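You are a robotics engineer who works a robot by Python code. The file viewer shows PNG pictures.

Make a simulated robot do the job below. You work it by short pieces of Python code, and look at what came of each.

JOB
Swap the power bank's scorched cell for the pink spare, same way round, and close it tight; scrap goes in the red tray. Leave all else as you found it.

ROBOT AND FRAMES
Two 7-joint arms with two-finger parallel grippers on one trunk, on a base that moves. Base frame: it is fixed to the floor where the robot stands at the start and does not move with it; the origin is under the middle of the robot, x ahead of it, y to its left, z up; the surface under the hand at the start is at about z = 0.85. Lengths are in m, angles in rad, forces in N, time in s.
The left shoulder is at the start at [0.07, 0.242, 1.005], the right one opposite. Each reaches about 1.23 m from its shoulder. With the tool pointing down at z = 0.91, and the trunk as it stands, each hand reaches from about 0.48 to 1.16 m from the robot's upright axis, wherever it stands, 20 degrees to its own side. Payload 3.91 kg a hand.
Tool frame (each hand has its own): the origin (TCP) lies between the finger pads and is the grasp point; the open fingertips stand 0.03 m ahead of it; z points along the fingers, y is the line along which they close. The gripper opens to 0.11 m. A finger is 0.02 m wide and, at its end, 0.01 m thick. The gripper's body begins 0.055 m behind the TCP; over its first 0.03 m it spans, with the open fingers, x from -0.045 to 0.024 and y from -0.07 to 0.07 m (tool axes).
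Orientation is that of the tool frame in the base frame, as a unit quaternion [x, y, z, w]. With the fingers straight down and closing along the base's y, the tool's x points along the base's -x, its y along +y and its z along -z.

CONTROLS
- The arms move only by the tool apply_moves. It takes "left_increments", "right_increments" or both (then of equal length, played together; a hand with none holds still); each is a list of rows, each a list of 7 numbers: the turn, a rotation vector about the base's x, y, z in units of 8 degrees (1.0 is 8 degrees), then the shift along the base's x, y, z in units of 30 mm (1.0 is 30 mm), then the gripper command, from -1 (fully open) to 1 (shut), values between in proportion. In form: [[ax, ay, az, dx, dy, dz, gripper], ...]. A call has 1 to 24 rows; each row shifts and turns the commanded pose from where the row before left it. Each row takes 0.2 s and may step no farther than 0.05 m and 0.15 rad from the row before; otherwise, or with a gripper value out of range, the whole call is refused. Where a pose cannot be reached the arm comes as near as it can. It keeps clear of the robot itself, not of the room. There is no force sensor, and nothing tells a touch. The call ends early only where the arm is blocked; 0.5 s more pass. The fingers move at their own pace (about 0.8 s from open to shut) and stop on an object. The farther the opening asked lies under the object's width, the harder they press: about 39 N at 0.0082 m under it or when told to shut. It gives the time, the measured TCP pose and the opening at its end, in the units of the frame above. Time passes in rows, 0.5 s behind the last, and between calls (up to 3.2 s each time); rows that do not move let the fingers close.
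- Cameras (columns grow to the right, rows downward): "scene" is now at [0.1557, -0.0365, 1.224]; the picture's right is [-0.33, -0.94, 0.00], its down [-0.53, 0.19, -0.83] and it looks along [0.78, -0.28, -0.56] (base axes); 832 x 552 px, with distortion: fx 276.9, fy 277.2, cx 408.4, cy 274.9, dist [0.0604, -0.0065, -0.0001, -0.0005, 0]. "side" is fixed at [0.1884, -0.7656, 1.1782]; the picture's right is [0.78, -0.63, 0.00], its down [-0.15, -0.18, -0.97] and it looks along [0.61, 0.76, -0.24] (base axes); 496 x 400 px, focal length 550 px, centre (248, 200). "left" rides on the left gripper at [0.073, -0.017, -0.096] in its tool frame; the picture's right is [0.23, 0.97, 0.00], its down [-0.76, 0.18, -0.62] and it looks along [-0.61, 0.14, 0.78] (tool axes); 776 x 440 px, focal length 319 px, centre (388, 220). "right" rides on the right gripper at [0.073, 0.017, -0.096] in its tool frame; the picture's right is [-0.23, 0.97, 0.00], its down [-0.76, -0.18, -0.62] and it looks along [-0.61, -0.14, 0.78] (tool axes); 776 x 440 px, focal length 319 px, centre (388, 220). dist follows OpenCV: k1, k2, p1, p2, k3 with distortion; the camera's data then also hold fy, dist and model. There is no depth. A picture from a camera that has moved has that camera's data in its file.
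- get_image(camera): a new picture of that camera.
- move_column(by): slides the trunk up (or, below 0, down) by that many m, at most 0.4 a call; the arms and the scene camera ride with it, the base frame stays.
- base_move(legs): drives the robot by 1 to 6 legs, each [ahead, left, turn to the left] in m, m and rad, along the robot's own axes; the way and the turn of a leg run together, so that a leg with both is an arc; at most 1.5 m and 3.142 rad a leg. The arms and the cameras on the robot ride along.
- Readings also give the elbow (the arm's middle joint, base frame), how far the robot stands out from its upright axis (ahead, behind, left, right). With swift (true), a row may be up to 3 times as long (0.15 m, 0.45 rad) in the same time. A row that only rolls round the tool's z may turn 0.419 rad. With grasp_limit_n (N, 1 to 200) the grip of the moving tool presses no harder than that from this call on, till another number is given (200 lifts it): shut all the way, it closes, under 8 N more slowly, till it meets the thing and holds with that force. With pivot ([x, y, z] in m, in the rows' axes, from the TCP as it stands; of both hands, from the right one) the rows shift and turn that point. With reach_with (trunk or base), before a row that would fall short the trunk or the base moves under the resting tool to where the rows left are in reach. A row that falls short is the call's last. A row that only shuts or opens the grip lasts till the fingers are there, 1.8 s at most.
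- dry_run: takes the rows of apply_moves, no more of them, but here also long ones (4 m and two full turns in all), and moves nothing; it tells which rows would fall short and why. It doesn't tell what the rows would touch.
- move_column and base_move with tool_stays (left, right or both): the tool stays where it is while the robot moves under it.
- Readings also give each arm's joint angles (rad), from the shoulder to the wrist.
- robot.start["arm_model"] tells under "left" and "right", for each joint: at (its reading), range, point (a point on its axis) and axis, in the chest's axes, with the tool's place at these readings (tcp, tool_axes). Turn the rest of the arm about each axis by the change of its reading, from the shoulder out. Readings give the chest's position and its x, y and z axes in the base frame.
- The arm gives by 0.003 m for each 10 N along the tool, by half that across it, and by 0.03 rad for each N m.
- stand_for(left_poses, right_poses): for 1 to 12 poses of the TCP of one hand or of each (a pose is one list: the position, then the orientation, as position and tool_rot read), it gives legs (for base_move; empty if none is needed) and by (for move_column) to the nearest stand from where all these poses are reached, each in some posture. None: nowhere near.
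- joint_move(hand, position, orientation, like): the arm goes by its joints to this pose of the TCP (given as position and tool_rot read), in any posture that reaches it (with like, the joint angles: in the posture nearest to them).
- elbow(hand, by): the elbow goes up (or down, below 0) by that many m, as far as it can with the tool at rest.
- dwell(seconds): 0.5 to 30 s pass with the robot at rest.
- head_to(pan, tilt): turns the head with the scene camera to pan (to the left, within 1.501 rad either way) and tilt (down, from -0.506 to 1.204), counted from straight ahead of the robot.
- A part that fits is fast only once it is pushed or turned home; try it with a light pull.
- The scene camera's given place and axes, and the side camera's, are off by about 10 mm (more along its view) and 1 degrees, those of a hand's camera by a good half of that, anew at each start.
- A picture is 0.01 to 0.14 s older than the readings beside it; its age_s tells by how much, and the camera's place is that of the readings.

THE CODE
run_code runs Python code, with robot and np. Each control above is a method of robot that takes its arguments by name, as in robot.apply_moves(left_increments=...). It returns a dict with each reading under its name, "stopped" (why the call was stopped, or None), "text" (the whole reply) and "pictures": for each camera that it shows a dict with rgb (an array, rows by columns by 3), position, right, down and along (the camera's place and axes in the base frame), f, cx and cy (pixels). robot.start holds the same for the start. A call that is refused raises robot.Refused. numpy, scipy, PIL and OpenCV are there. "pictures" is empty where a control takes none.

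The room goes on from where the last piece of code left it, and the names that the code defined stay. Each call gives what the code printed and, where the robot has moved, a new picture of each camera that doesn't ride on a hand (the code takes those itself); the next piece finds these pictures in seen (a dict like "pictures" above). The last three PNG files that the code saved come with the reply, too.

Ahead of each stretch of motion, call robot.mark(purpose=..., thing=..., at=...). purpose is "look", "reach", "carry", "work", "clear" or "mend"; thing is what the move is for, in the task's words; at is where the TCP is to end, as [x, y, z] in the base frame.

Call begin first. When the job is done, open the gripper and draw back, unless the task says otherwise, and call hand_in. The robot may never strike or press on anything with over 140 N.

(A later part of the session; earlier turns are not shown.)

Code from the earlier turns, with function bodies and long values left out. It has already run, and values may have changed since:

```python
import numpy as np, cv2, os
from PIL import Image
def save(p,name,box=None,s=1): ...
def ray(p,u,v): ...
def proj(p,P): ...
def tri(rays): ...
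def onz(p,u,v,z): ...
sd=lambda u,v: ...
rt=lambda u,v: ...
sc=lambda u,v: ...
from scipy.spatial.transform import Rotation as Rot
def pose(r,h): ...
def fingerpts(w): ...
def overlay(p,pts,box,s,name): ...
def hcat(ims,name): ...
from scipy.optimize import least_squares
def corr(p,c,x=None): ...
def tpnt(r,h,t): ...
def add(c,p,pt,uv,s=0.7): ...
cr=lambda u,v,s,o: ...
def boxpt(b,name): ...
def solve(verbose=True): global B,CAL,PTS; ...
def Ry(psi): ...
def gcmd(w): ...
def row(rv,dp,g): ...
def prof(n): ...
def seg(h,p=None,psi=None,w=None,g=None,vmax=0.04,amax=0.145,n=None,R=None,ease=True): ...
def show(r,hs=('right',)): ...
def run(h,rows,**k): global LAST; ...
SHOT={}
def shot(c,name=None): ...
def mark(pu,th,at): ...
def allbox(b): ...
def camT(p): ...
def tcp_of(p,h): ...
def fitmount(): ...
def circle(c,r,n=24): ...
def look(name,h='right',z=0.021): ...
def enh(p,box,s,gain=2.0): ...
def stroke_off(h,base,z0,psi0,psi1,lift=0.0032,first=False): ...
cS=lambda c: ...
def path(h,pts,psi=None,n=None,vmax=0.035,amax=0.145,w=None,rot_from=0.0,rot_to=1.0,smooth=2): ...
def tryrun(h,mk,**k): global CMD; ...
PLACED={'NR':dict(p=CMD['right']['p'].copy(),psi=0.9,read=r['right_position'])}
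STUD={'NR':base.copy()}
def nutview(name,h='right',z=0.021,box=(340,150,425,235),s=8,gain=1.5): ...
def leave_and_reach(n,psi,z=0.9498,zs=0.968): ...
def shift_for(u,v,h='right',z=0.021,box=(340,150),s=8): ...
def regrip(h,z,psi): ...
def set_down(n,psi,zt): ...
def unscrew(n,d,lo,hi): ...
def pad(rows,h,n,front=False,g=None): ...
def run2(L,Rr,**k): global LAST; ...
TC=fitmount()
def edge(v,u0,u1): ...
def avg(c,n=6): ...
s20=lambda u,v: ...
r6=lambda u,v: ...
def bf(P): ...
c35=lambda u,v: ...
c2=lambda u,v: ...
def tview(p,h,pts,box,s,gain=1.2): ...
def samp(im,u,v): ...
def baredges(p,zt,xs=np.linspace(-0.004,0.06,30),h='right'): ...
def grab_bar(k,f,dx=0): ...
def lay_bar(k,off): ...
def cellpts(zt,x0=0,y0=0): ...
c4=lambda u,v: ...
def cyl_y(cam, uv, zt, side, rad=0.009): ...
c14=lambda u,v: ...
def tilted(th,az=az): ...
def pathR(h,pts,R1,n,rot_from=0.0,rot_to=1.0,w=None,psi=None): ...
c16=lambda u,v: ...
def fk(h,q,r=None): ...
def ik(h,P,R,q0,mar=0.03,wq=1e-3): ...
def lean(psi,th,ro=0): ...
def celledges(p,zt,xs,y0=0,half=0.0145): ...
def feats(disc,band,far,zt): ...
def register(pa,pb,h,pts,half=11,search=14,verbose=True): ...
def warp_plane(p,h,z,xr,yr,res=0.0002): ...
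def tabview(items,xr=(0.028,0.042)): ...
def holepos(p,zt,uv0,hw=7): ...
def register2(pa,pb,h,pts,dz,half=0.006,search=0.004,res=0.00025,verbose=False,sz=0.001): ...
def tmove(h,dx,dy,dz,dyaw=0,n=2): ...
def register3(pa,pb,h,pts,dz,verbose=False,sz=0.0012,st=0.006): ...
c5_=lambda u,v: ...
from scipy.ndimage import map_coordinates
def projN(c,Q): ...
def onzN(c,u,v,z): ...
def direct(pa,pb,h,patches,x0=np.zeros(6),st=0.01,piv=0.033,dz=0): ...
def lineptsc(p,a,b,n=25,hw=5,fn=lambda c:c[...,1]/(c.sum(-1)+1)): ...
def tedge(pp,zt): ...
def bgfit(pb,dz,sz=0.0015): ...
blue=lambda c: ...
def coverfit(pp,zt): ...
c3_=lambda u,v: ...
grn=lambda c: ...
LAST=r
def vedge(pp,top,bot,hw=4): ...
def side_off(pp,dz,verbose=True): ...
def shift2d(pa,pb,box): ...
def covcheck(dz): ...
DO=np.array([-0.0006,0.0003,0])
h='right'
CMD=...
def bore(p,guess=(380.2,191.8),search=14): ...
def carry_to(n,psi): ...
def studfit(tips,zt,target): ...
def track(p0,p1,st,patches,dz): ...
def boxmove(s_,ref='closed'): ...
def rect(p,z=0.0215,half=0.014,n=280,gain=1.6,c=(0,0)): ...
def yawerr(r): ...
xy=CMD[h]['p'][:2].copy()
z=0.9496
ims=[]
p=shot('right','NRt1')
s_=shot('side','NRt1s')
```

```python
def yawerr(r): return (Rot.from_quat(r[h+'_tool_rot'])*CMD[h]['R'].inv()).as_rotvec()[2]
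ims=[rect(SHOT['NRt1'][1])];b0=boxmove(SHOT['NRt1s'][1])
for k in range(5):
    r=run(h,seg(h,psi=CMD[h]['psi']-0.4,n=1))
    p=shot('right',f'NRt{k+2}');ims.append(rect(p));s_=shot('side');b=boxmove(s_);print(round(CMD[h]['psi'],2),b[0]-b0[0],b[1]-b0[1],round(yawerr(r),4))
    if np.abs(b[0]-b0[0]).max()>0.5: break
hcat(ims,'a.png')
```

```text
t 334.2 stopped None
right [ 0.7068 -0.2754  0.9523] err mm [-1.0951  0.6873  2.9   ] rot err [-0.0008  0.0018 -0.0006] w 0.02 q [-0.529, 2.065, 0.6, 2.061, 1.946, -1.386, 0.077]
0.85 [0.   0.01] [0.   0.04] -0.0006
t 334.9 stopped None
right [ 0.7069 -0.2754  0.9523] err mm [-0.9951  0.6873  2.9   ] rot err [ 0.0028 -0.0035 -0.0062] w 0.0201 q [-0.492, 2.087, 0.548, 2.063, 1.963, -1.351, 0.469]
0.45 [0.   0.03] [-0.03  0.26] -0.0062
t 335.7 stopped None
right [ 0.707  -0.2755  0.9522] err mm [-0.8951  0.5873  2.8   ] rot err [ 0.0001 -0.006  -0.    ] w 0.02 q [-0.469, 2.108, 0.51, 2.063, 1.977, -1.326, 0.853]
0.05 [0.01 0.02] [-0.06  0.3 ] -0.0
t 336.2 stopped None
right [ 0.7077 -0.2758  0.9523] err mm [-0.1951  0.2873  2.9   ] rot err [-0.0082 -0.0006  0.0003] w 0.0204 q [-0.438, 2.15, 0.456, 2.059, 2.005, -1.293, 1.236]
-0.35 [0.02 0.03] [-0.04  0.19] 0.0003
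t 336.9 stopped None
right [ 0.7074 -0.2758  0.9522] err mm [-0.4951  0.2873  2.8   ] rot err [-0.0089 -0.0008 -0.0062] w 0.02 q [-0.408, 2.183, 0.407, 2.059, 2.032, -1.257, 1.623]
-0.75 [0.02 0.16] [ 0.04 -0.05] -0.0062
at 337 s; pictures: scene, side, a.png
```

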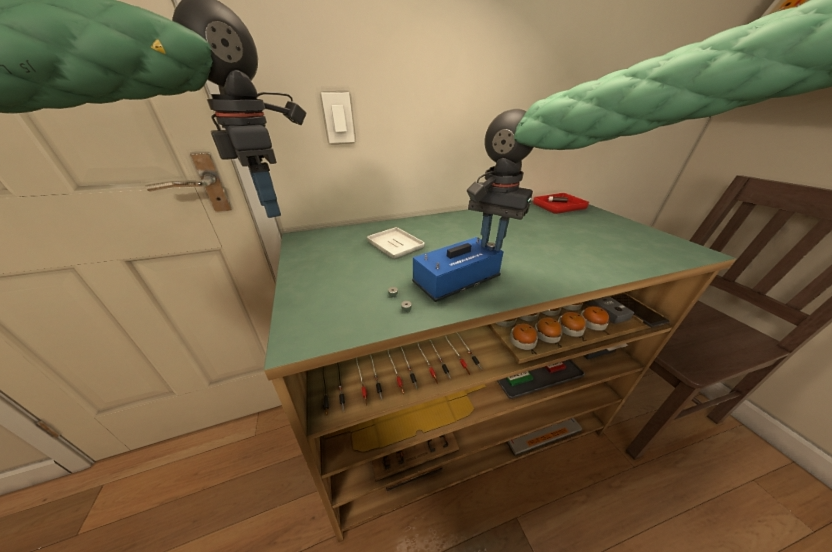

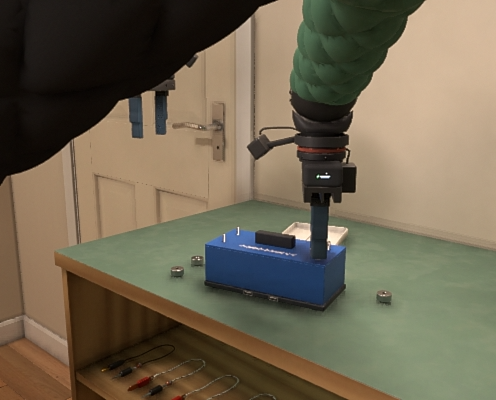

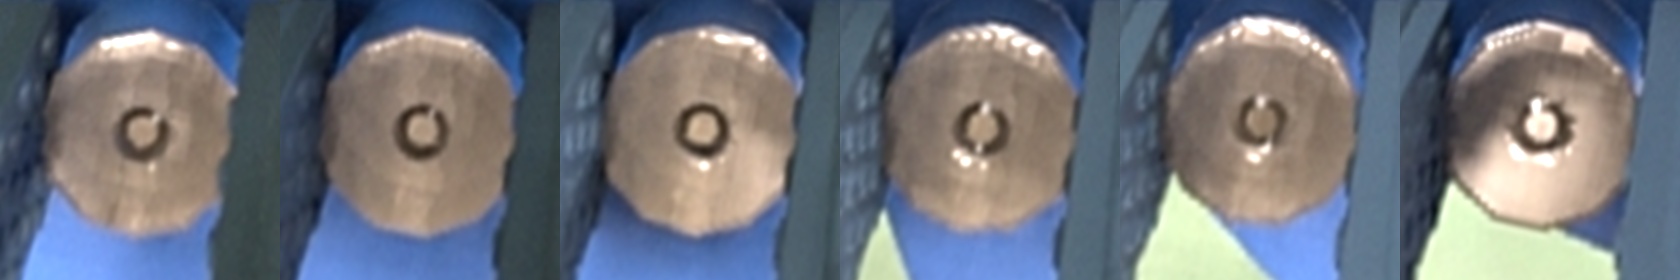

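```python
def polyfit_(p,z=0.0215,verbose=False,c0=(0.0002,0.0)):
    img=cv2.GaussianBlur(p['rgb'].astype(np.float32),(0,0),0.5)
    c=np.array(c0,float)
    th=np.radians(np.r_[np.arange(-50,51,2.0)+180])
    rr=np.arange(0.0075,0.0125,0.00005)
    P=[]
    for t in th:
        Q=np.c_[c[0]+rr*np.cos(t),c[1]+rr*np.sin(t),np.full(len(rr),z)]
        u,v=projN(TC[h],Q)
        a=np.stack([map_coordinates(img[:,:,k],[v-.5,u-.5],order=3) for k in range(3)],-1)
        g=np.linalg.norm(np.gradient(a,axis=0),axis=1)
        i=g.argmax();w=np.clip(g-0.6*g[i],0,None)*(np.abs(np.arange(len(rr))-i)<15)
        P.append((rr*w).sum()/w.sum())
    P=np.array(P)
    A=np.c_[np.ones(len(th)),np.cos(th),np.sin(th),np.cos(12*th),np.sin(12*th)]
    s=least_squares(lambda x:(A@x-P*1000),np.r_[10,0,0,0,0],loss='soft_l1',f_scale=0.08).x
    ph=np.arctan2(s[4],s[3])/12
    return ph,np.hypot(s[3],s[4]),np.median(np.abs(A@s-P*1000))
per=np.pi/6
for nm,psi in [('NRg0',3.55),('NRs0',-2.05),('NRg1',3.55),('NRs1',-2.05),('NRt0',3.55),('NRt1',1.25),('NRt2',.85),('NRt3',.45),('NRt4',.05),('NRt5',-.35),('NRt6',-.75)]:
    ph,a,e=polyfit_(SHOT[nm][1])
    print(nm,'tool corner deg',round(np.degrees(ph),1),'world deg',round(np.degrees((psi-ph)%per),1),round(a,3),round(e,3))
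hcat([rect(SHOT[n][1]) for n in ['NRg0','NRs0','NRg1','NRs1','NRt0','NRt1']],'a.png')
```

```text
NRg0 tool corner deg 10.0 world deg 13.4 0.066 0.177
NRs0 tool corner deg 2.0 world deg 0.5 0.171 0.264
NRg1 tool corner deg -4.8 world deg 28.2 0.134 0.053
NRs1 tool corner deg -5.7 world deg 8.3 0.394 0.346
NRt0 tool corner deg 12.6 world deg 10.8 0.14 0.04
NRt1 tool corner deg -3.8 world deg 15.4 0.111 0.092
NRt2 tool corner deg -4.9 world deg 23.6 0.156 0.164
NRt3 tool corner deg 4.3 world deg 21.5 0.147 0.041
NRt4 tool corner deg -13.4 world deg 16.2 0.457 0.287
NRt5 tool corner deg -14.9 world deg 24.8 0.289 0.415
NRt6 tool corner deg -14.2 world deg 1.2 0.02 0.126
at 337 s; pictures: a.png
```

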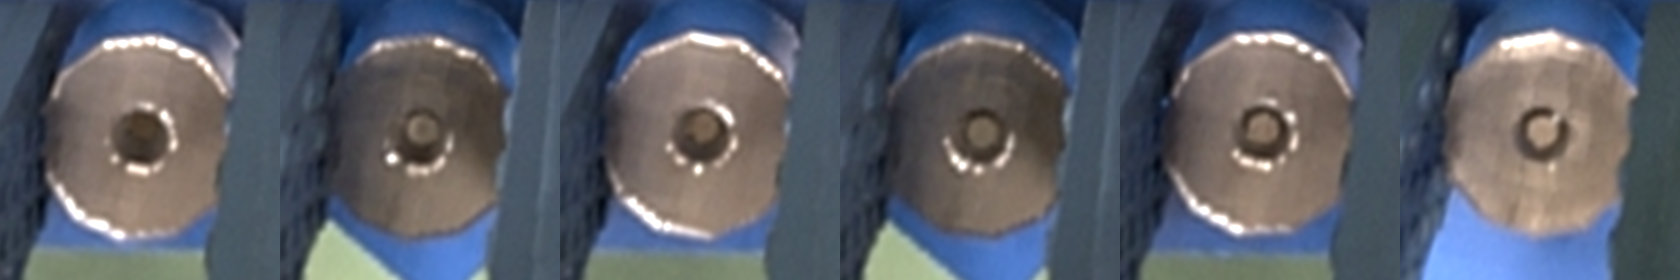

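```python
def rectw(p,psi,z=0.0215,half=0.0135,n=440,gain=1.6,c=(0,0)):
    X,Y=np.meshgrid(np.linspace(half,-half,n),np.linspace(half,-half,n),indexing='ij')
    Q=Ry(psi).inv().apply(np.c_[X.ravel(),Y.ravel(),np.zeros(n*n)])+[c[0],c[1],z]
    u,v=projN(TC[h],Q)
    im=np.stack([map_coordinates(p['rgb'][:,:,k].astype(float),[v-.5,u-.5],order=3) for k in range(3)],-1).reshape(n,n,3)
    return Image.fromarray(np.clip(im*gain,0,255).astype(np.uint8))
def grid(ims,nc,name):
    w,hh=ims[0].size;o=Image.new('RGB',(w*nc,hh*((len(ims)+nc-1)//nc)))
    for i,m in enumerate(ims):o.paste(m,(w*(i%nc),hh*(i//nc)))
    o.save(name)
grid([rectw(SHOT[nm][1],psi) for nm,psi in [('NRt1',1.25),('NRt2',.85),('NRt3',.45),('NRt4',.05),('NRt5',-.35),('NRt6',-.75)]],3,'a.png')
```

```text
at 337 s; pictures: a.png
```

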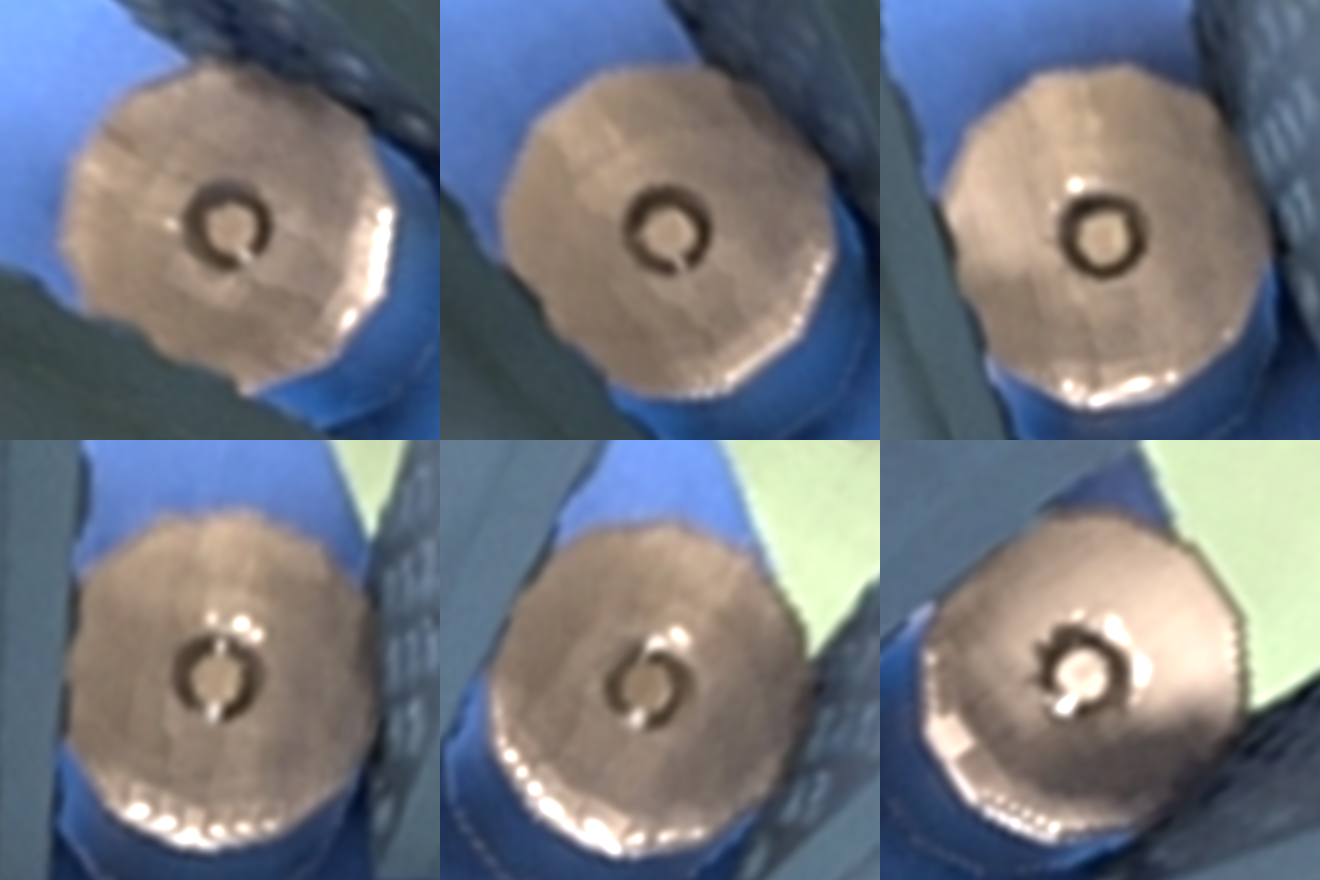

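```python
r=run(h,seg(h,w=0.008,n=1),grasp_limit_n=25)
p=shot('right','NRu0');s0=shot('side','NRu0s');b0=boxmove(s0);ims=[rectw(p,CMD[h]['psi'])]
for k in range(3):
    r=run(h,seg(h,psi=CMD[h]['psi']-0.07,n=1))
    p=shot('right',f'NRu{k+1}');ims.append(rectw(p,CMD[h]['psi']));s_=shot('side');b=boxmove(s_);print(round(CMD[h]['psi'],2),b[0]-b0[0],b[1]-b0[1],round(yawerr(r),4))
    if np.abs(b[0]-b0[0]).max()>0.5: break
hcat(ims,'a.png')
```

```text
t 337.6 stopped None
right [ 0.7074 -0.2758  0.9522] err mm [-0.4951  0.2873  2.8   ] rot err [-0.01    0.0018  0.0001] w 0.0196 q [-0.41, 2.185, 0.407, 2.059, 2.033, -1.258, 1.618]
t 338.1 stopped None
right [ 0.7075 -0.2759  0.9522] err mm [-0.3951  0.1873  2.8   ] rot err [-0.0039  0.0061  0.0055] w 0.0196 q [-0.405, 2.19, 0.398, 2.058, 2.044, -1.251, 1.674]
-0.82 [ 0.   -0.05] [0.   0.01] 0.0055
t 338.8 stopped None
right [ 0.7074 -0.2758  0.9522] err mm [-0.4951  0.2873  2.8   ] rot err [-0.0054  0.0026  0.0012] w 0.0196 q [-0.398, 2.199, 0.386, 2.059, 2.047, -1.243, 1.747]
-0.89 [ 0.03 -0.1 ] [ 0.02 -0.02] 0.0012
t 339.2 stopped None
right [ 0.7074 -0.2758  0.9523] err mm [-0.4951  0.2873  2.9   ] rot err [-0.0079  0.0064  0.0059] w 0.0195 q [-0.394, 2.208, 0.377, 2.058, 2.056, -1.237, 1.805]
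-0.96 [ 0.02 -0.15] [ 0.03 -0.02] 0.0059
at 339 s; pictures: scene, side, a.png
```

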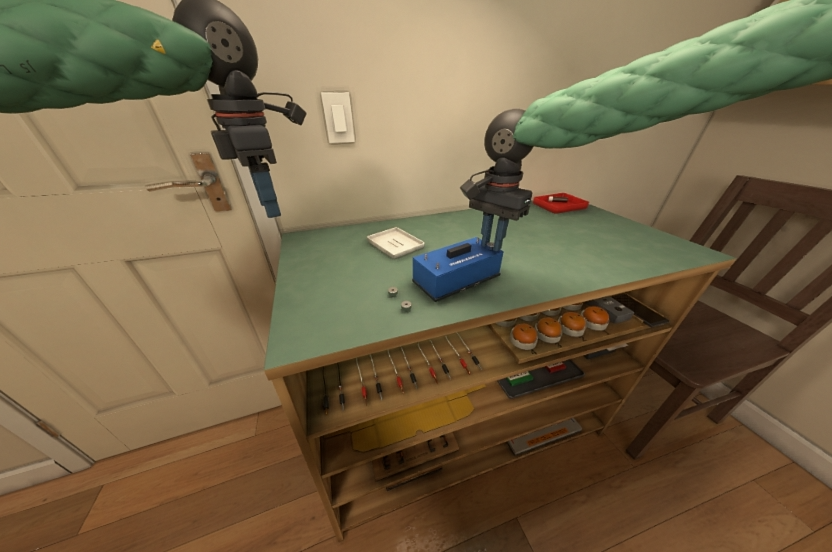

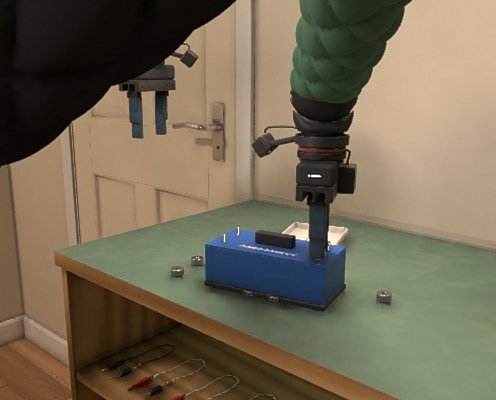

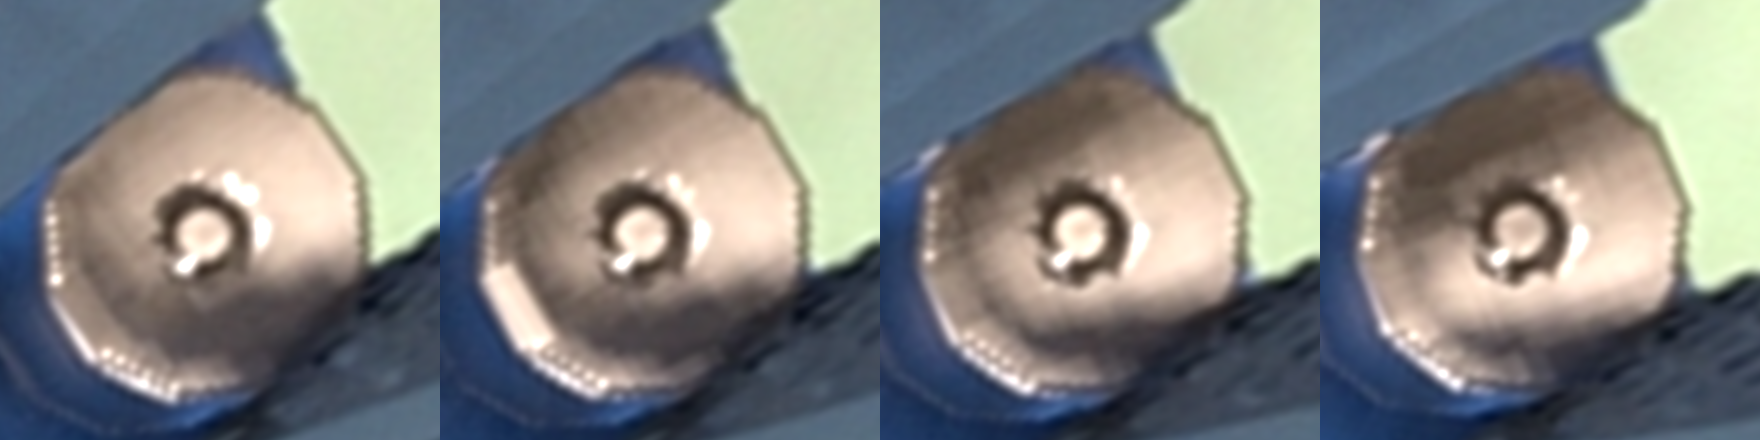

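```python
ims=[rectw(SHOT['NRu3'][1],CMD[h]['psi'],n=330)]
for k in range(5):
    r=run(h,seg(h,psi=CMD[h]['psi']-0.1,n=1))
    p=shot('right',f'NRu{k+4}');ims.append(rectw(p,CMD[h]['psi'],n=330));s_=shot('side');b=boxmove(s_);print(round(CMD[h]['psi'],2),b[0]-b0[0],b[1]-b0[1],round(yawerr(r),4))
    if np.abs(b[0]-b0[0]).max()>0.6: break
grid(ims,3,'a.png')
```

```text
t 339.8 stopped None
right [ 0.7073 -0.2755  0.9524] err mm [-0.5951  0.5873  3.    ] rot err [-0.0066  0.0085  0.0039] w 0.0196 q [-0.386, 2.222, 0.361, 2.058, 2.066, -1.225, 1.901]
-1.06 [ 0.03 -0.17] [ 0.02 -0.03] 0.0039
t 340.3 stopped None
right [ 0.7073 -0.2755  0.9526] err mm [-0.5951  0.5873  3.2   ] rot err [-0.0045  0.0077 -0.0021] w 0.0201 q [-0.377, 2.232, 0.346, 2.058, 2.077, -1.21, 1.997]
-1.16 [ 0.05 -0.16] [ 0.03 -0.05] -0.0021
t 341.0 stopped None
right [ 0.7072 -0.2754  0.9526] err mm [-0.6951  0.6873  3.2   ] rot err [-0.0049  0.0035 -0.0054] w 0.0201 q [-0.368, 2.246, 0.328, 2.059, 2.086, -1.194, 2.093]
-1.26 [ 0.06 -0.14] [ 0.05 -0.02] -0.0054
t 341.5 stopped None
right [ 0.7074 -0.2759  0.9526] err mm [-0.4951  0.1873  3.2   ] rot err [-0.0034  0.0053 -0.0026] w 0.0198 q [-0.363, 2.258, 0.312, 2.056, 2.101, -1.183, 2.18]
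-1.36 [ 0.05 -0.17] [0.02 0.03] -0.0026
t 342.0 stopped None
right [ 0.7073 -0.2758  0.9526] err mm [-0.5951  0.2873  3.2   ] rot err [-0.003   0.0027 -0.0047] w 0.0191 q [-0.354, 2.272, 0.297, 2.058, 2.11, -1.168, 2.274]
-1.46 [ 0.06 -0.15] [0.04 0.07] -0.0047
at 342 s; pictures: scene, side, a.png
```

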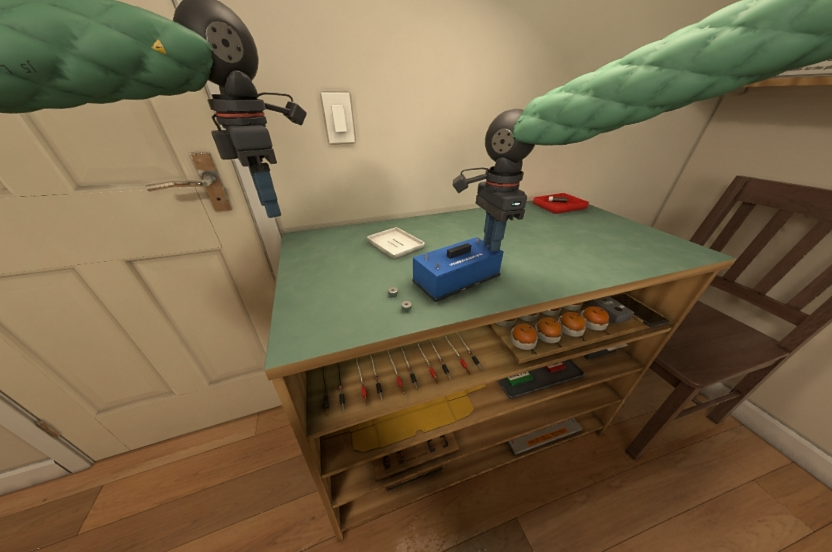

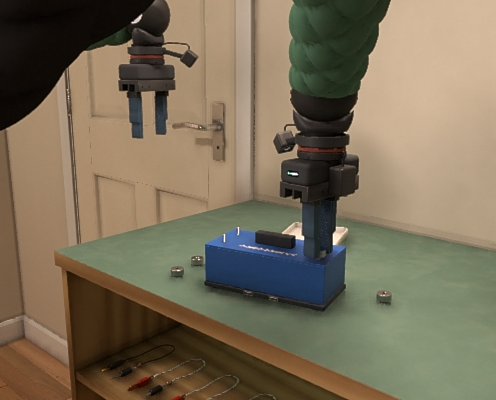

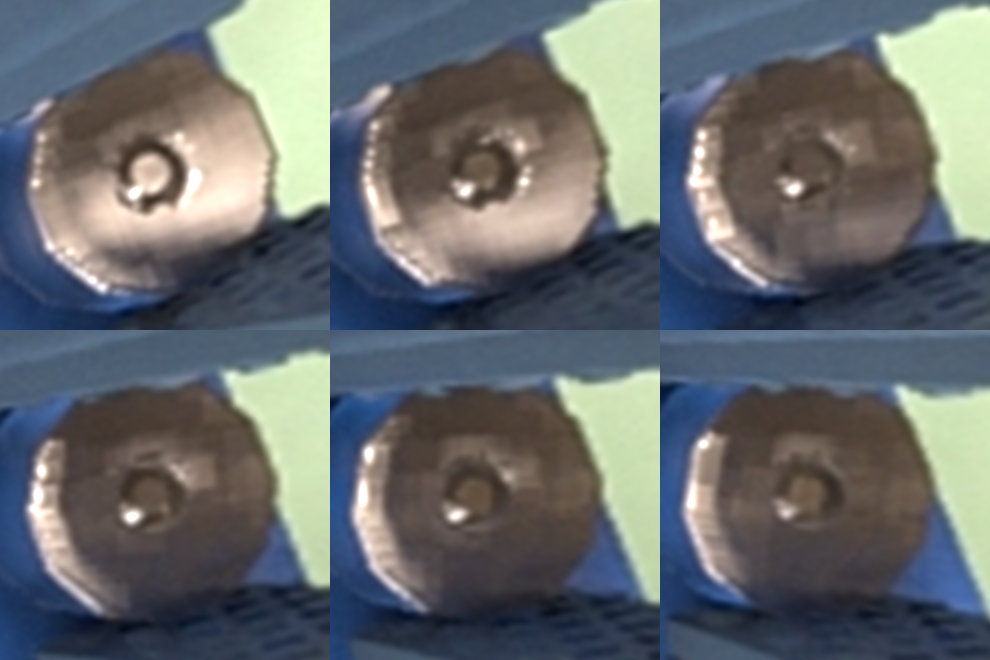

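```python
r=run(h,seg(h,g=1.0,n=1),grasp_limit_n=200)
p=shot('right','NRv0');ims=[rectw(p,CMD[h]['psi'],n=330,gain=2.2)];b0=boxmove(shot('side'))
for k in range(5):
    r=run(h,seg(h,psi=CMD[h]['psi']-0.1,n=1))
    p=shot('right',f'NRv{k+1}');ims.append(rectw(p,CMD[h]['psi'],n=330,gain=2.2));s_=shot('side');b=boxmove(s_);print(round(CMD[h]['psi'],2),b[0]-b0[0],b[1]-b0[1],round(yawerr(r),4))
    if np.abs(b[0]-b0[0]).max()>0.6: break
grid(ims,3,'a.png')
```

```text
t 342.5 stopped None
right [ 0.7073 -0.2758  0.9526] err mm [-0.5951  0.2873  3.2   ] rot err [-0.0031  0.0055 -0.0061] w 0.019 q [-0.354, 2.274, 0.297, 2.058, 2.11, -1.168, 2.276]
t 343.2 stopped None
right [ 0.7058 -0.2749  0.9533] err mm [-2.0951  1.1873  3.9   ] rot err [-0.0015  0.0071  0.0033] w 0.0185 q [-0.351, 2.288, 0.284, 2.056, 2.126, -1.155, 2.354]
-1.56 [-0.01  0.  ] [-0.02  0.01] 0.0033
t 343.8 stopped None
right [ 0.7058 -0.2753  0.9533] err mm [-2.0951  0.7873  3.9   ] rot err [0.0016 0.0042 0.0057] w 0.0185 q [-0.34, 2.3, 0.267, 2.058, 2.136, -1.138, 2.445]
-1.66 [0.   0.02] [-0.02 -0.01] 0.0057
t 344.4 stopped None
right [ 0.7058 -0.2753  0.9533] err mm [-2.0951  0.7873  3.9   ] rot err [-0.0007  0.0072  0.0051] w 0.0185 q [-0.335, 2.318, 0.251, 2.056, 2.152, -1.126, 2.534]
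-1.76 [0. 0.] [0.01 0.03] 0.0051
t 345.1 stopped None
right [ 0.7059 -0.2754  0.9533] err mm [-1.9951  0.6873  3.9   ] rot err [0.004  0.008  0.0026] w 0.0185 q [-0.33, 2.33, 0.236, 2.056, 2.169, -1.112, 2.62]
-1.86 [ 0.01 -0.01] [0.01 0.05] 0.0026
t 345.7 stopped None
right [ 0.7058 -0.2754  0.9533] err mm [-2.0951  0.6873  3.9   ] rot err [0.0055 0.0061 0.0066] w 0.0185 q [-0.326, 2.34, 0.227, 2.056, 2.176, -1.1, 2.712]
-1.96 [ 0.02 -0.03] [-0.01  0.02] 0.0066
at 346 s; pictures: scene, side, a.png
```

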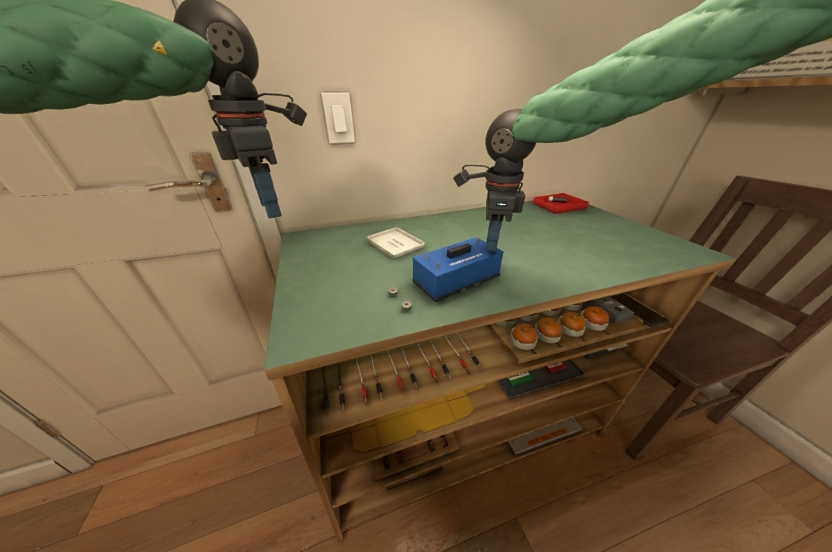

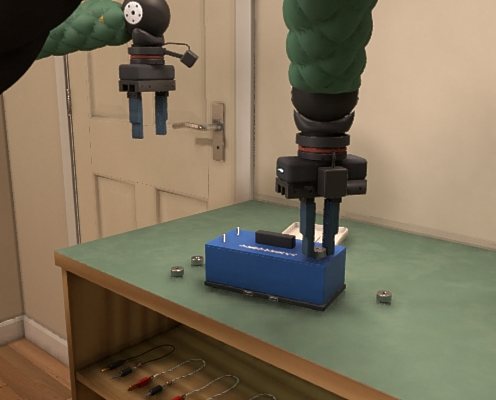

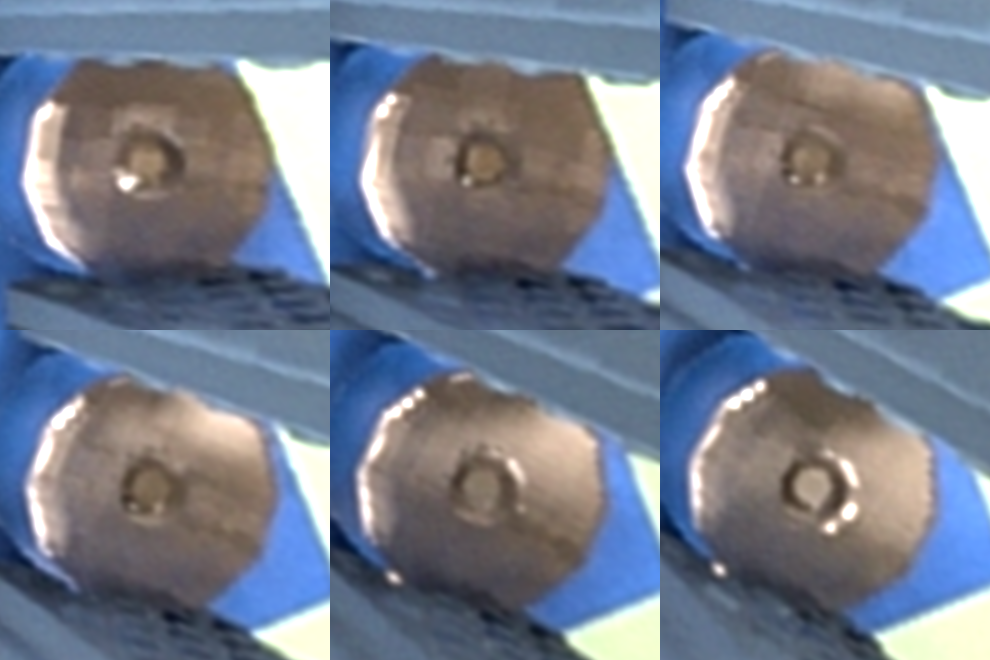

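```python
xy=CMD[h]['p'][:2]+[-0.0007,0.0];psi0=CMD[h]['psi']+4*np.pi/6
r=run(h,seg(h,p=[*xy,0.9490],w=0.029,n=2)+seg(h,psi=psi0,amax=0.41)+seg(h,g=1.0,n=1))
p=shot('right','NRw0');ims=[rectw(p,CMD[h]['psi'],n=330,gain=1.8)];b0=boxmove(shot('side'))
for k in range(7):
    r=run(h,seg(h,psi=CMD[h]['psi']-0.12,n=1))
    p=shot('right',f'NRw{k+1}');ims.append(rectw(p,CMD[h]['psi'],n=330,gain=1.8));s_=shot('side');b=boxmove(s_);print(round(CMD[h]['psi'],2),b[0]-b0[0],b[1]-b0[1],round(yawerr(r),4))
    if np.abs(b[0]-b0[0]).max()>0.6 or r['right_width']>0.0196: break
grid(ims,4,'a.png')
```

```text
t 348.8 stopped None
right [ 0.7068 -0.2757  0.952 ] err mm [-0.3951  0.3873  3.    ] rot err [ 0.0024 -0.0058  0.0037] w 0.0197 q [-0.469, 2.105, 0.517, 2.065, 1.974, -1.33, 0.768]
t 349.5 stopped None
right [ 0.7056 -0.2766  0.9514] err mm [-1.5951 -0.5127  2.4   ] rot err [-0.006  -0.004   0.0036] w 0.0197 q [-0.469, 2.11, 0.513, 2.065, 1.976, -1.332, 0.89]
0.01 [0. 0.] [-0.01 -0.11] 0.0036
at 349 s; pictures: scene, side, a.png
```

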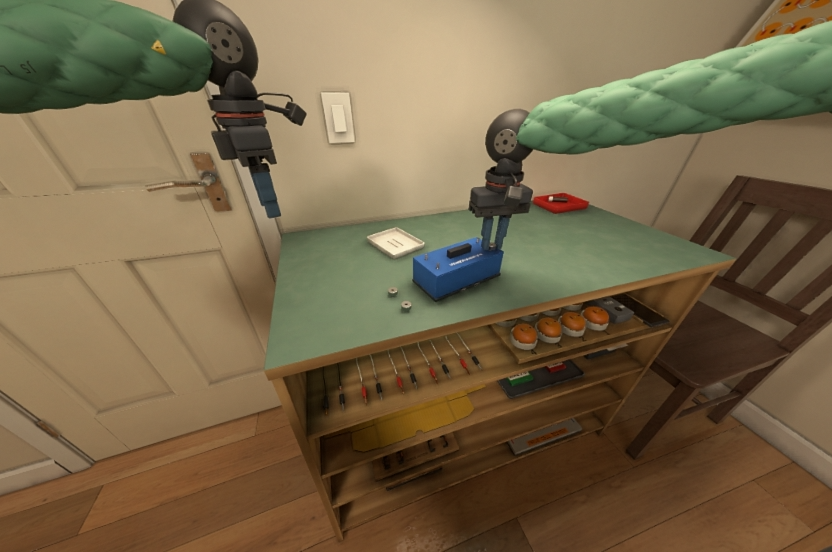

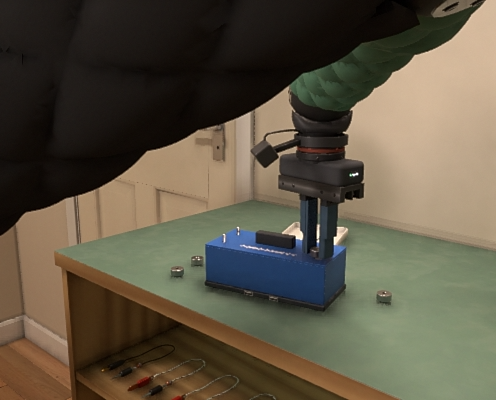

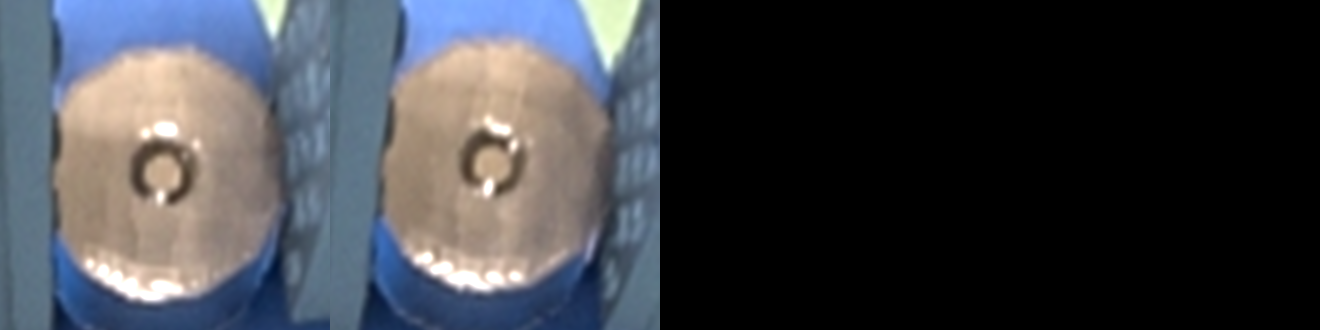

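```python
ims=[rectw(SHOT['NRw1'][1],CMD[h]['psi'],n=330,gain=1.6)]
for k in range(7):
    r=run(h,seg(h,psi=CMD[h]['psi']-0.12,n=1))
    p=shot('right',f'NRw{k+2}');ims.append(rectw(p,CMD[h]['psi'],n=330,gain=1.6));s_=shot('side');b=boxmove(s_);print(round(CMD[h]['psi'],2),b[0]-b0[0],b[1]-b0[1],round(yawerr(r),4))
    if np.abs(b[0]-b0[0]).max()>0.6: break
grid(ims,4,'a.png')
```

```text
t 350.1 stopped None
right [ 0.707  -0.2764  0.951 ] err mm [-0.1951 -0.3127  2.    ] rot err [-0.0041 -0.0018 -0.0004] w 0.0198 q [-0.459, 2.119, 0.496, 2.063, 1.984, -1.321, 1.004]
-0.11 [0. 0.] [ 0.01 -0.09] -0.0004
t 350.7 stopped None
right [ 0.7068 -0.2747  0.9512] err mm [-0.3951  1.3873  2.2   ] rot err [-0.0018  0.0022  0.0012] w 0.0191 q [-0.45, 2.131, 0.48, 2.063, 1.997, -1.311, 1.117]
-0.23 [0. 0.] [ 0.   -0.13] 0.0012
t 351.3 stopped None
right [ 0.7073 -0.2748  0.9512] err mm [0.1049 1.2873 2.2   ] rot err [-0.0027 -0.0036 -0.0001] w 0.0185 q [-0.438, 2.142, 0.463, 2.063, 2.0, -1.295, 1.236]
-0.35 [ 0.   -0.01] [ 0.01 -0.14] -0.0001
t 351.9 stopped None
right [ 0.7072 -0.2746  0.9512] err mm [0.0049 1.4873 2.2   ] rot err [-0.0005 -0.0019  0.0077] w 0.0189 q [-0.429, 2.152, 0.445, 2.063, 2.011, -1.285, 1.34]
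-0.47 [0.   0.01] [ 0.02 -0.17] 0.0077
t 352.4 stopped None
right [ 0.7068 -0.2759  0.9517] err mm [-0.3951  0.1873  2.7   ] rot err [0.0006 0.0019 0.0098] w 0.019 q [-0.422, 2.164, 0.429, 2.061, 2.023, -1.274, 1.449]
-0.59 [0.   0.07] [ 0.02 -0.25] 0.0098
t 352.9 stopped None
right [ 0.7072 -0.2762  0.9517] err mm [ 0.0049 -0.1127  2.7   ] rot err [0.0021 0.0056 0.0115] w 0.0189 q [-0.412, 2.175, 0.412, 2.059, 2.035, -1.262, 1.559]
-0.71 [0.   0.14] [ 0.04 -0.32] 0.0115
t 353.5 stopped None
right [ 0.7067 -0.2758  0.9517] err mm [-0.4951  0.2873  2.7   ] rot err [0.0008 0.0018 0.0111] w 0.0194 q [-0.405, 2.182, 0.401, 2.063, 2.037, -1.251, 1.679]
-0.83 [0.02 0.14] [ 0.1  -0.36] 0.0111
at 353 s; pictures: scene, side, a.png
```

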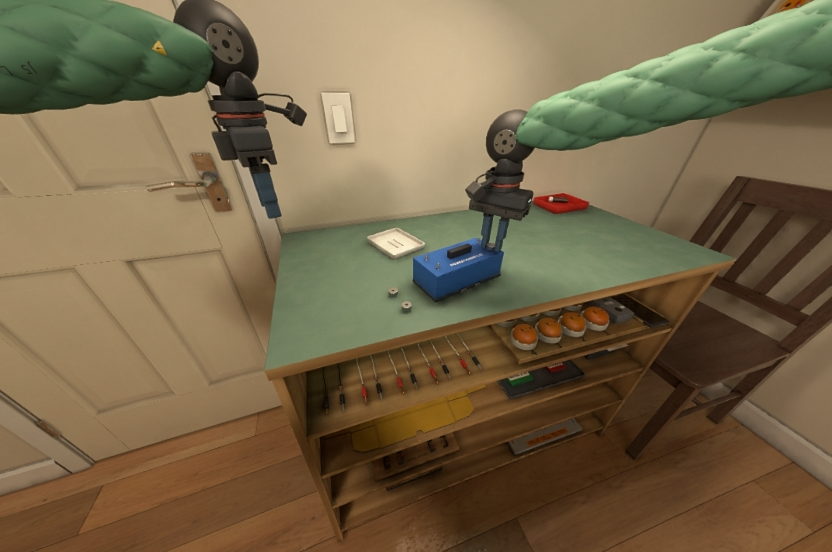

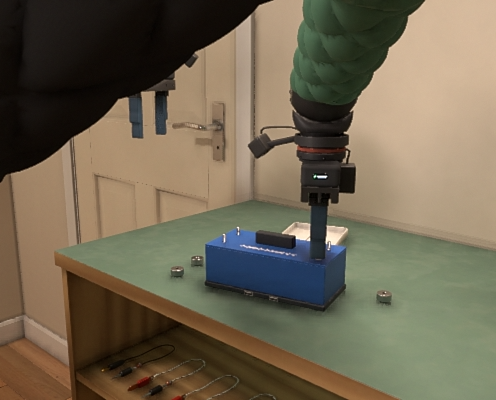

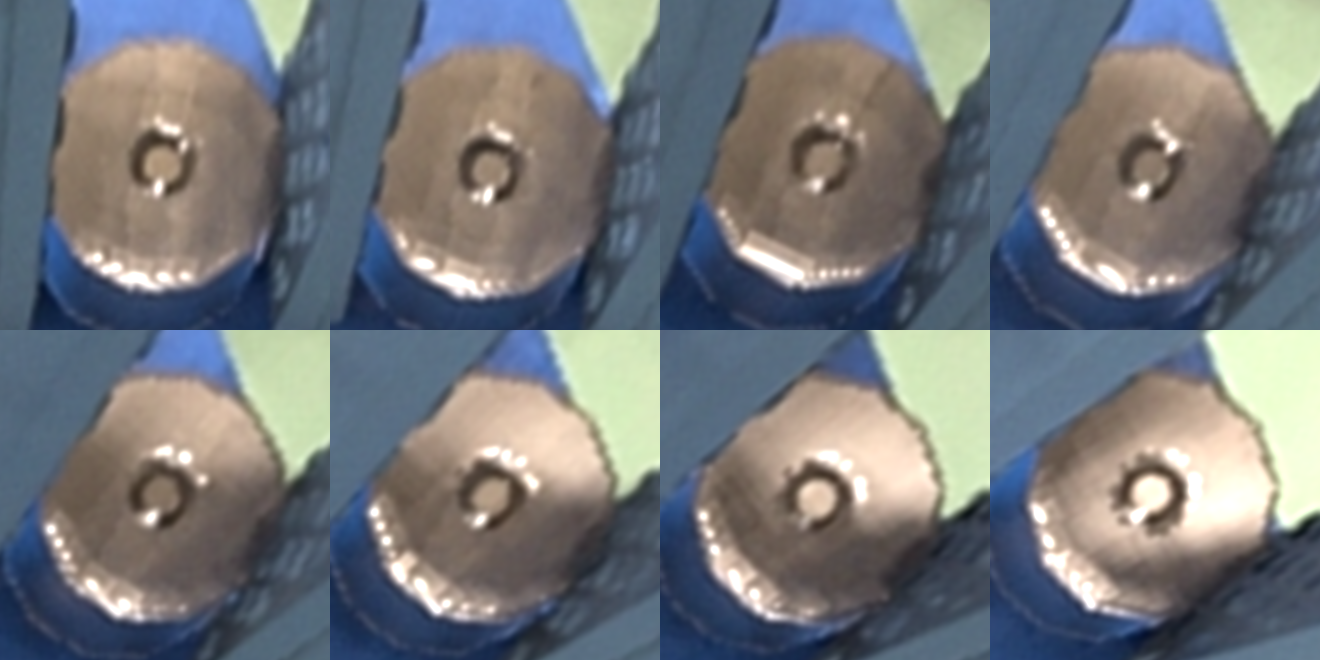

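```python
ims=[rectw(SHOT['NRw8'][1],CMD[h]['psi'],n=400,gain=1.8)]
for k in range(5):
    r=run(h,seg(h,psi=CMD[h]['psi']-0.13,n=1))
    p=shot('right',f'NRw{k+9}');ims.append(rectw(p,CMD[h]['psi'],n=400,gain=1.8));s_=shot('side');b=boxmove(s_);print(round(CMD[h]['psi'],2),b[0]-b0[0],b[1]-b0[1],round(yawerr(r),4))
    if np.abs(b[0]-b0[0]).max()>0.6: break
grid(ims,3,'a.png');print(list(SHOT.keys())[:40])
```

```text
t 354.1 stopped None
right [ 0.7066 -0.2754  0.9516] err mm [-0.5951  0.6873  2.6   ] rot err [ 0.0018 -0.0009  0.0042] w 0.0197 q [-0.393, 2.197, 0.38, 2.063, 2.049, -1.234, 1.806]
-0.96 [0.02 0.03] [ 0.1  -0.35] 0.0042
t 354.6 stopped None
right [ 0.7066 -0.2726  0.9523] err mm [-0.5951  3.4873  3.3   ] rot err [-0.0038 -0.0024  0.0017] w 0.0199 q [-0.382, 2.217, 0.36, 2.063, 2.059, -1.218, 1.932]
-1.09 [ 0.03 -0.02] [ 0.11 -0.36] 0.0017
t 355.2 stopped None
right [ 0.7068 -0.2727  0.9523] err mm [-0.3951  3.3873  3.3   ] rot err [ 0.0005 -0.0028 -0.0026] w 0.0192 q [-0.372, 2.231, 0.34, 2.063, 2.073, -1.199, 2.056]
-1.22 [ 0.03 -0.01] [ 0.07 -0.3 ] -0.0026
t 355.7 stopped None
right [ 0.7072 -0.2759  0.9527] err mm [0.0049 0.1873 3.7   ] rot err [-0.0019  0.0041  0.0002] w 0.0185 q [-0.365, 2.25, 0.321, 2.059, 2.091, -1.187, 2.169]
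-1.35 [ 0.01 -0.03] [ 0.04 -0.2 ] 0.0002
t 356.2 stopped None
right [ 0.7071 -0.276   0.9527] err mm [-0.0951  0.0873  3.7   ] rot err [0.0027 0.003  0.0109] w 0.0186 q [-0.354, 2.264, 0.302, 2.061, 2.105, -1.169, 2.279]
-1.48 [ 0.02 -0.04] [ 0.05 -0.15] 0.0109
['r1', 'r2', 'r3', 'r4', 'r4s', 'r5', 'r5s', 'r6', 'r6s', 'r7', 'r7s', 'r8', 'r8s', 'r9', 'r9s', 'r10', 'r10s', 'f1', 'f2', 'f3', 'f4', 'f5', 'g1', 'g4', 'g5', 'h1', 'h4', 'h5', 'l1', 'l2', 'cover_on', 'l3', 'cov_r0', 'l4', 'open_s', 'open_c', 'open_r', 'l5', 'l6', 'l7']
at 356 s; pictures: scene, side, a.png
```

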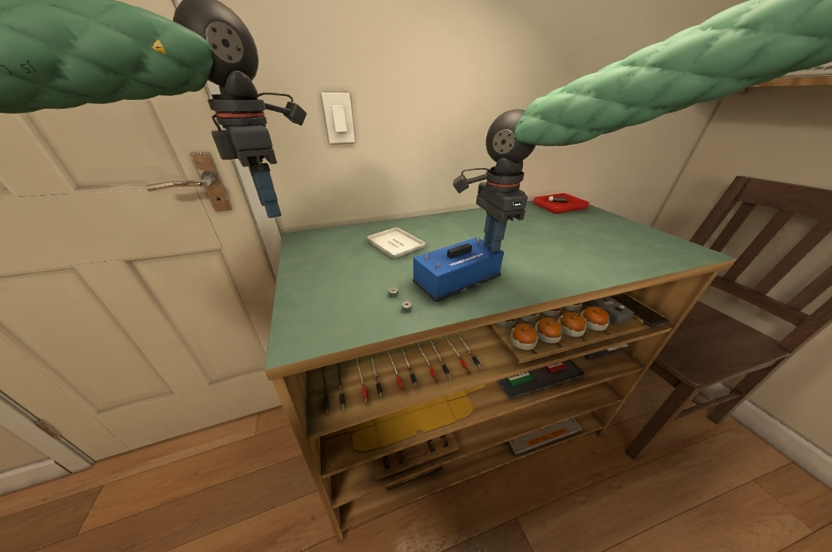

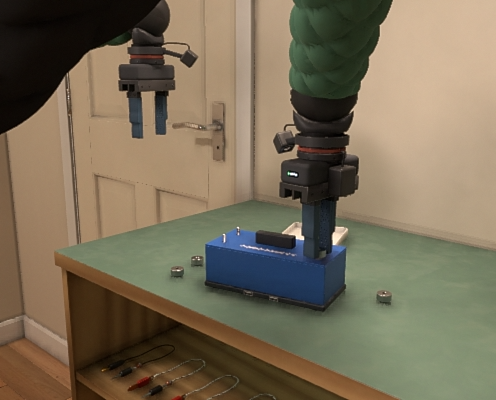

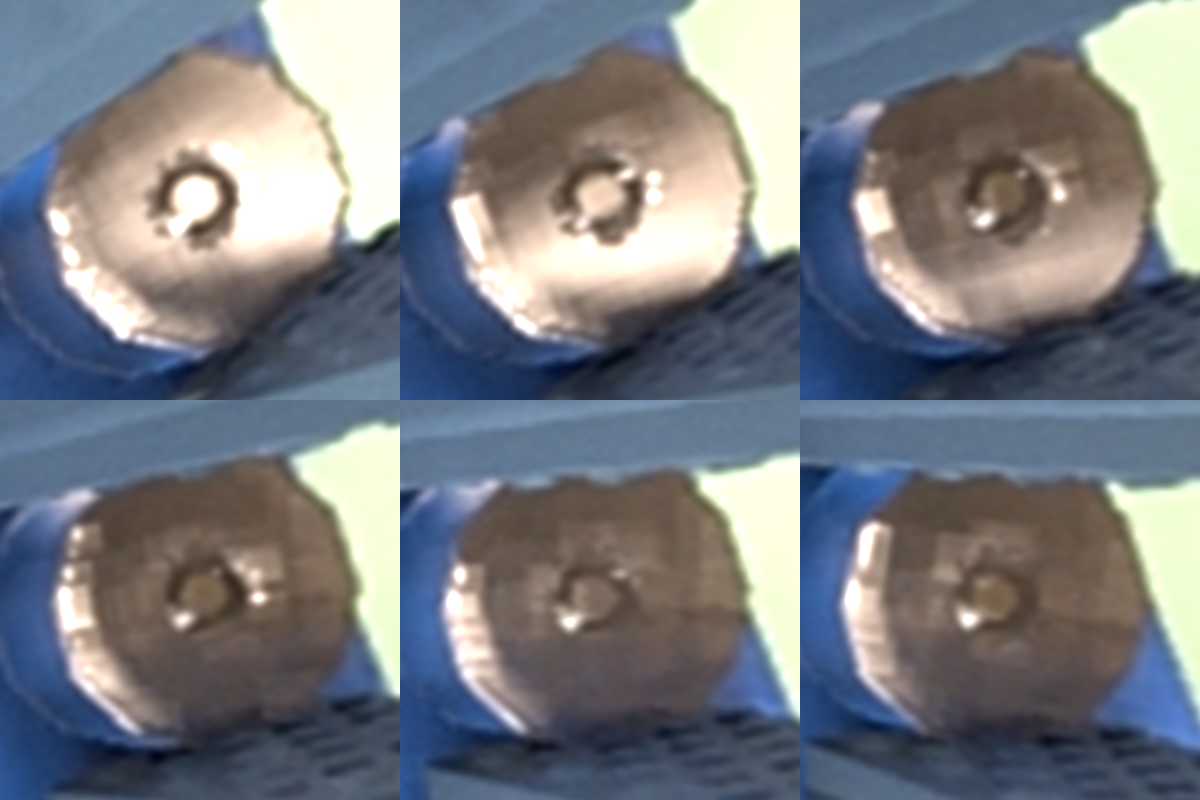

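```python
print(PLACED,STUD,CMD[h]['p'],CMD[h]['psi'])
import copy
sv=copy.deepcopy(CMD[h])
c=CMD[h]['p'].copy();T=PLACED['FR']['p']+DO
rows=seg(h,w=0.032,n=1)+seg(h,c+[0,0,0.012],n=1)+path(h,[[c[0],c[1],0.985],[T[0],T[1],0.975],[T[0],T[1],0.903]],psi=1.0,vmax=0.03)
print(len(rows));print(robot.dry_run(right_increments=rows)['text'][:600]);CMD[h]=sv
Image.fromarray(SHOT['n1'][1]['rgb']).save('a.png')
```

```text
{'NR': {'p': array([ 0.7348, -0.3549,  0.8808]), 'psi': 0.9, 'read': [0.7346, -0.3537, 0.8833]}, 'FR': {'p': array([ 0.7866, -0.332 ,  0.883 ]), 'psi': 1.6, 'read': [0.7856, -0.3308, 0.8845]}, 'FL': {'p': array([ 0.6642, -0.0473,  0.8815]), 'psi': 1.6, 'read': [0.6637, -0.0466, 0.8846]}, 'NL': {'p': array([ 0.6131, -0.0697,  0.8835]), 'psi': 1.7, 'read': [0.6105, -0.068, 0.8855]}} {'NR': array([ 0.71  , -0.2765]), 'FR': array([ 0.7468, -0.2609]), 'FL': array([ 0.6897, -0.1251]), 'NL': array([ 0.6514, -0.1407])} [ 0.7072 -0.2761  0.949 ] -1.4756048976068055
21
every row is in reach
at 356 s; pictures: scene, side, a.png
```

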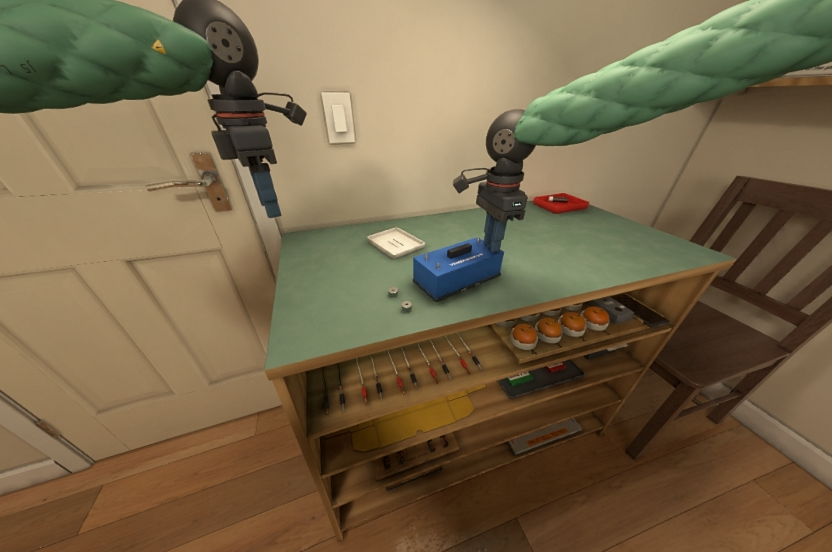

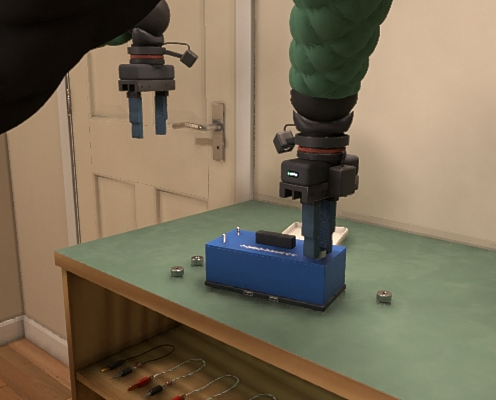

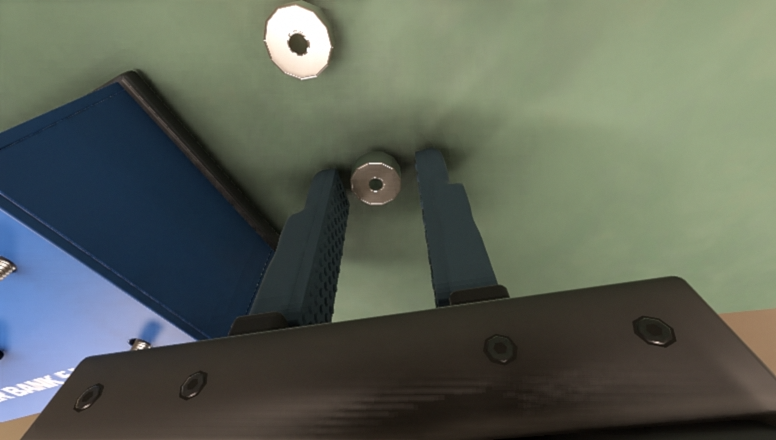

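```python
c=CMD[h]['p'].copy();T=PLACED['FR']['p']+DO
mark('reach','far right thumb nut',[T[0],T[1],0.8825])
rows=seg(h,w=0.032,n=1)+seg(h,c+[0,0,0.012],n=1)+path(h,[[c[0],c[1],0.985],[T[0],T[1],0.975],[T[0],T[1],0.897]],psi=1.076,vmax=0.03)
r=run(h,rows)
p=shot('right','FRp0');Image.fromarray(p['rgb']).save('a.png')
zt=CMD[h]['p'][2]+0.0015-0.8635
print(zt,proj(TC[h],[0,0,zt]))
tview(p,h,circle([0,0,zt],0.0103)+[[0,0,zt]],(330,120,440,230),7).save('b.png')
```

```text
t 361.5 stopped None
right [ 0.785  -0.3312  0.8994] err mm [-1.0318  0.543   2.4   ] rot err [-0.001   0.0017 -0.0082] w 0.0317 q [-0.679, 2.049, 0.616, 1.885, 1.883, -1.346, -0.297]
0.03499999999999992 [380.7087 173.9392]
at 361 s; pictures: scene, side, a.png, b.png
```

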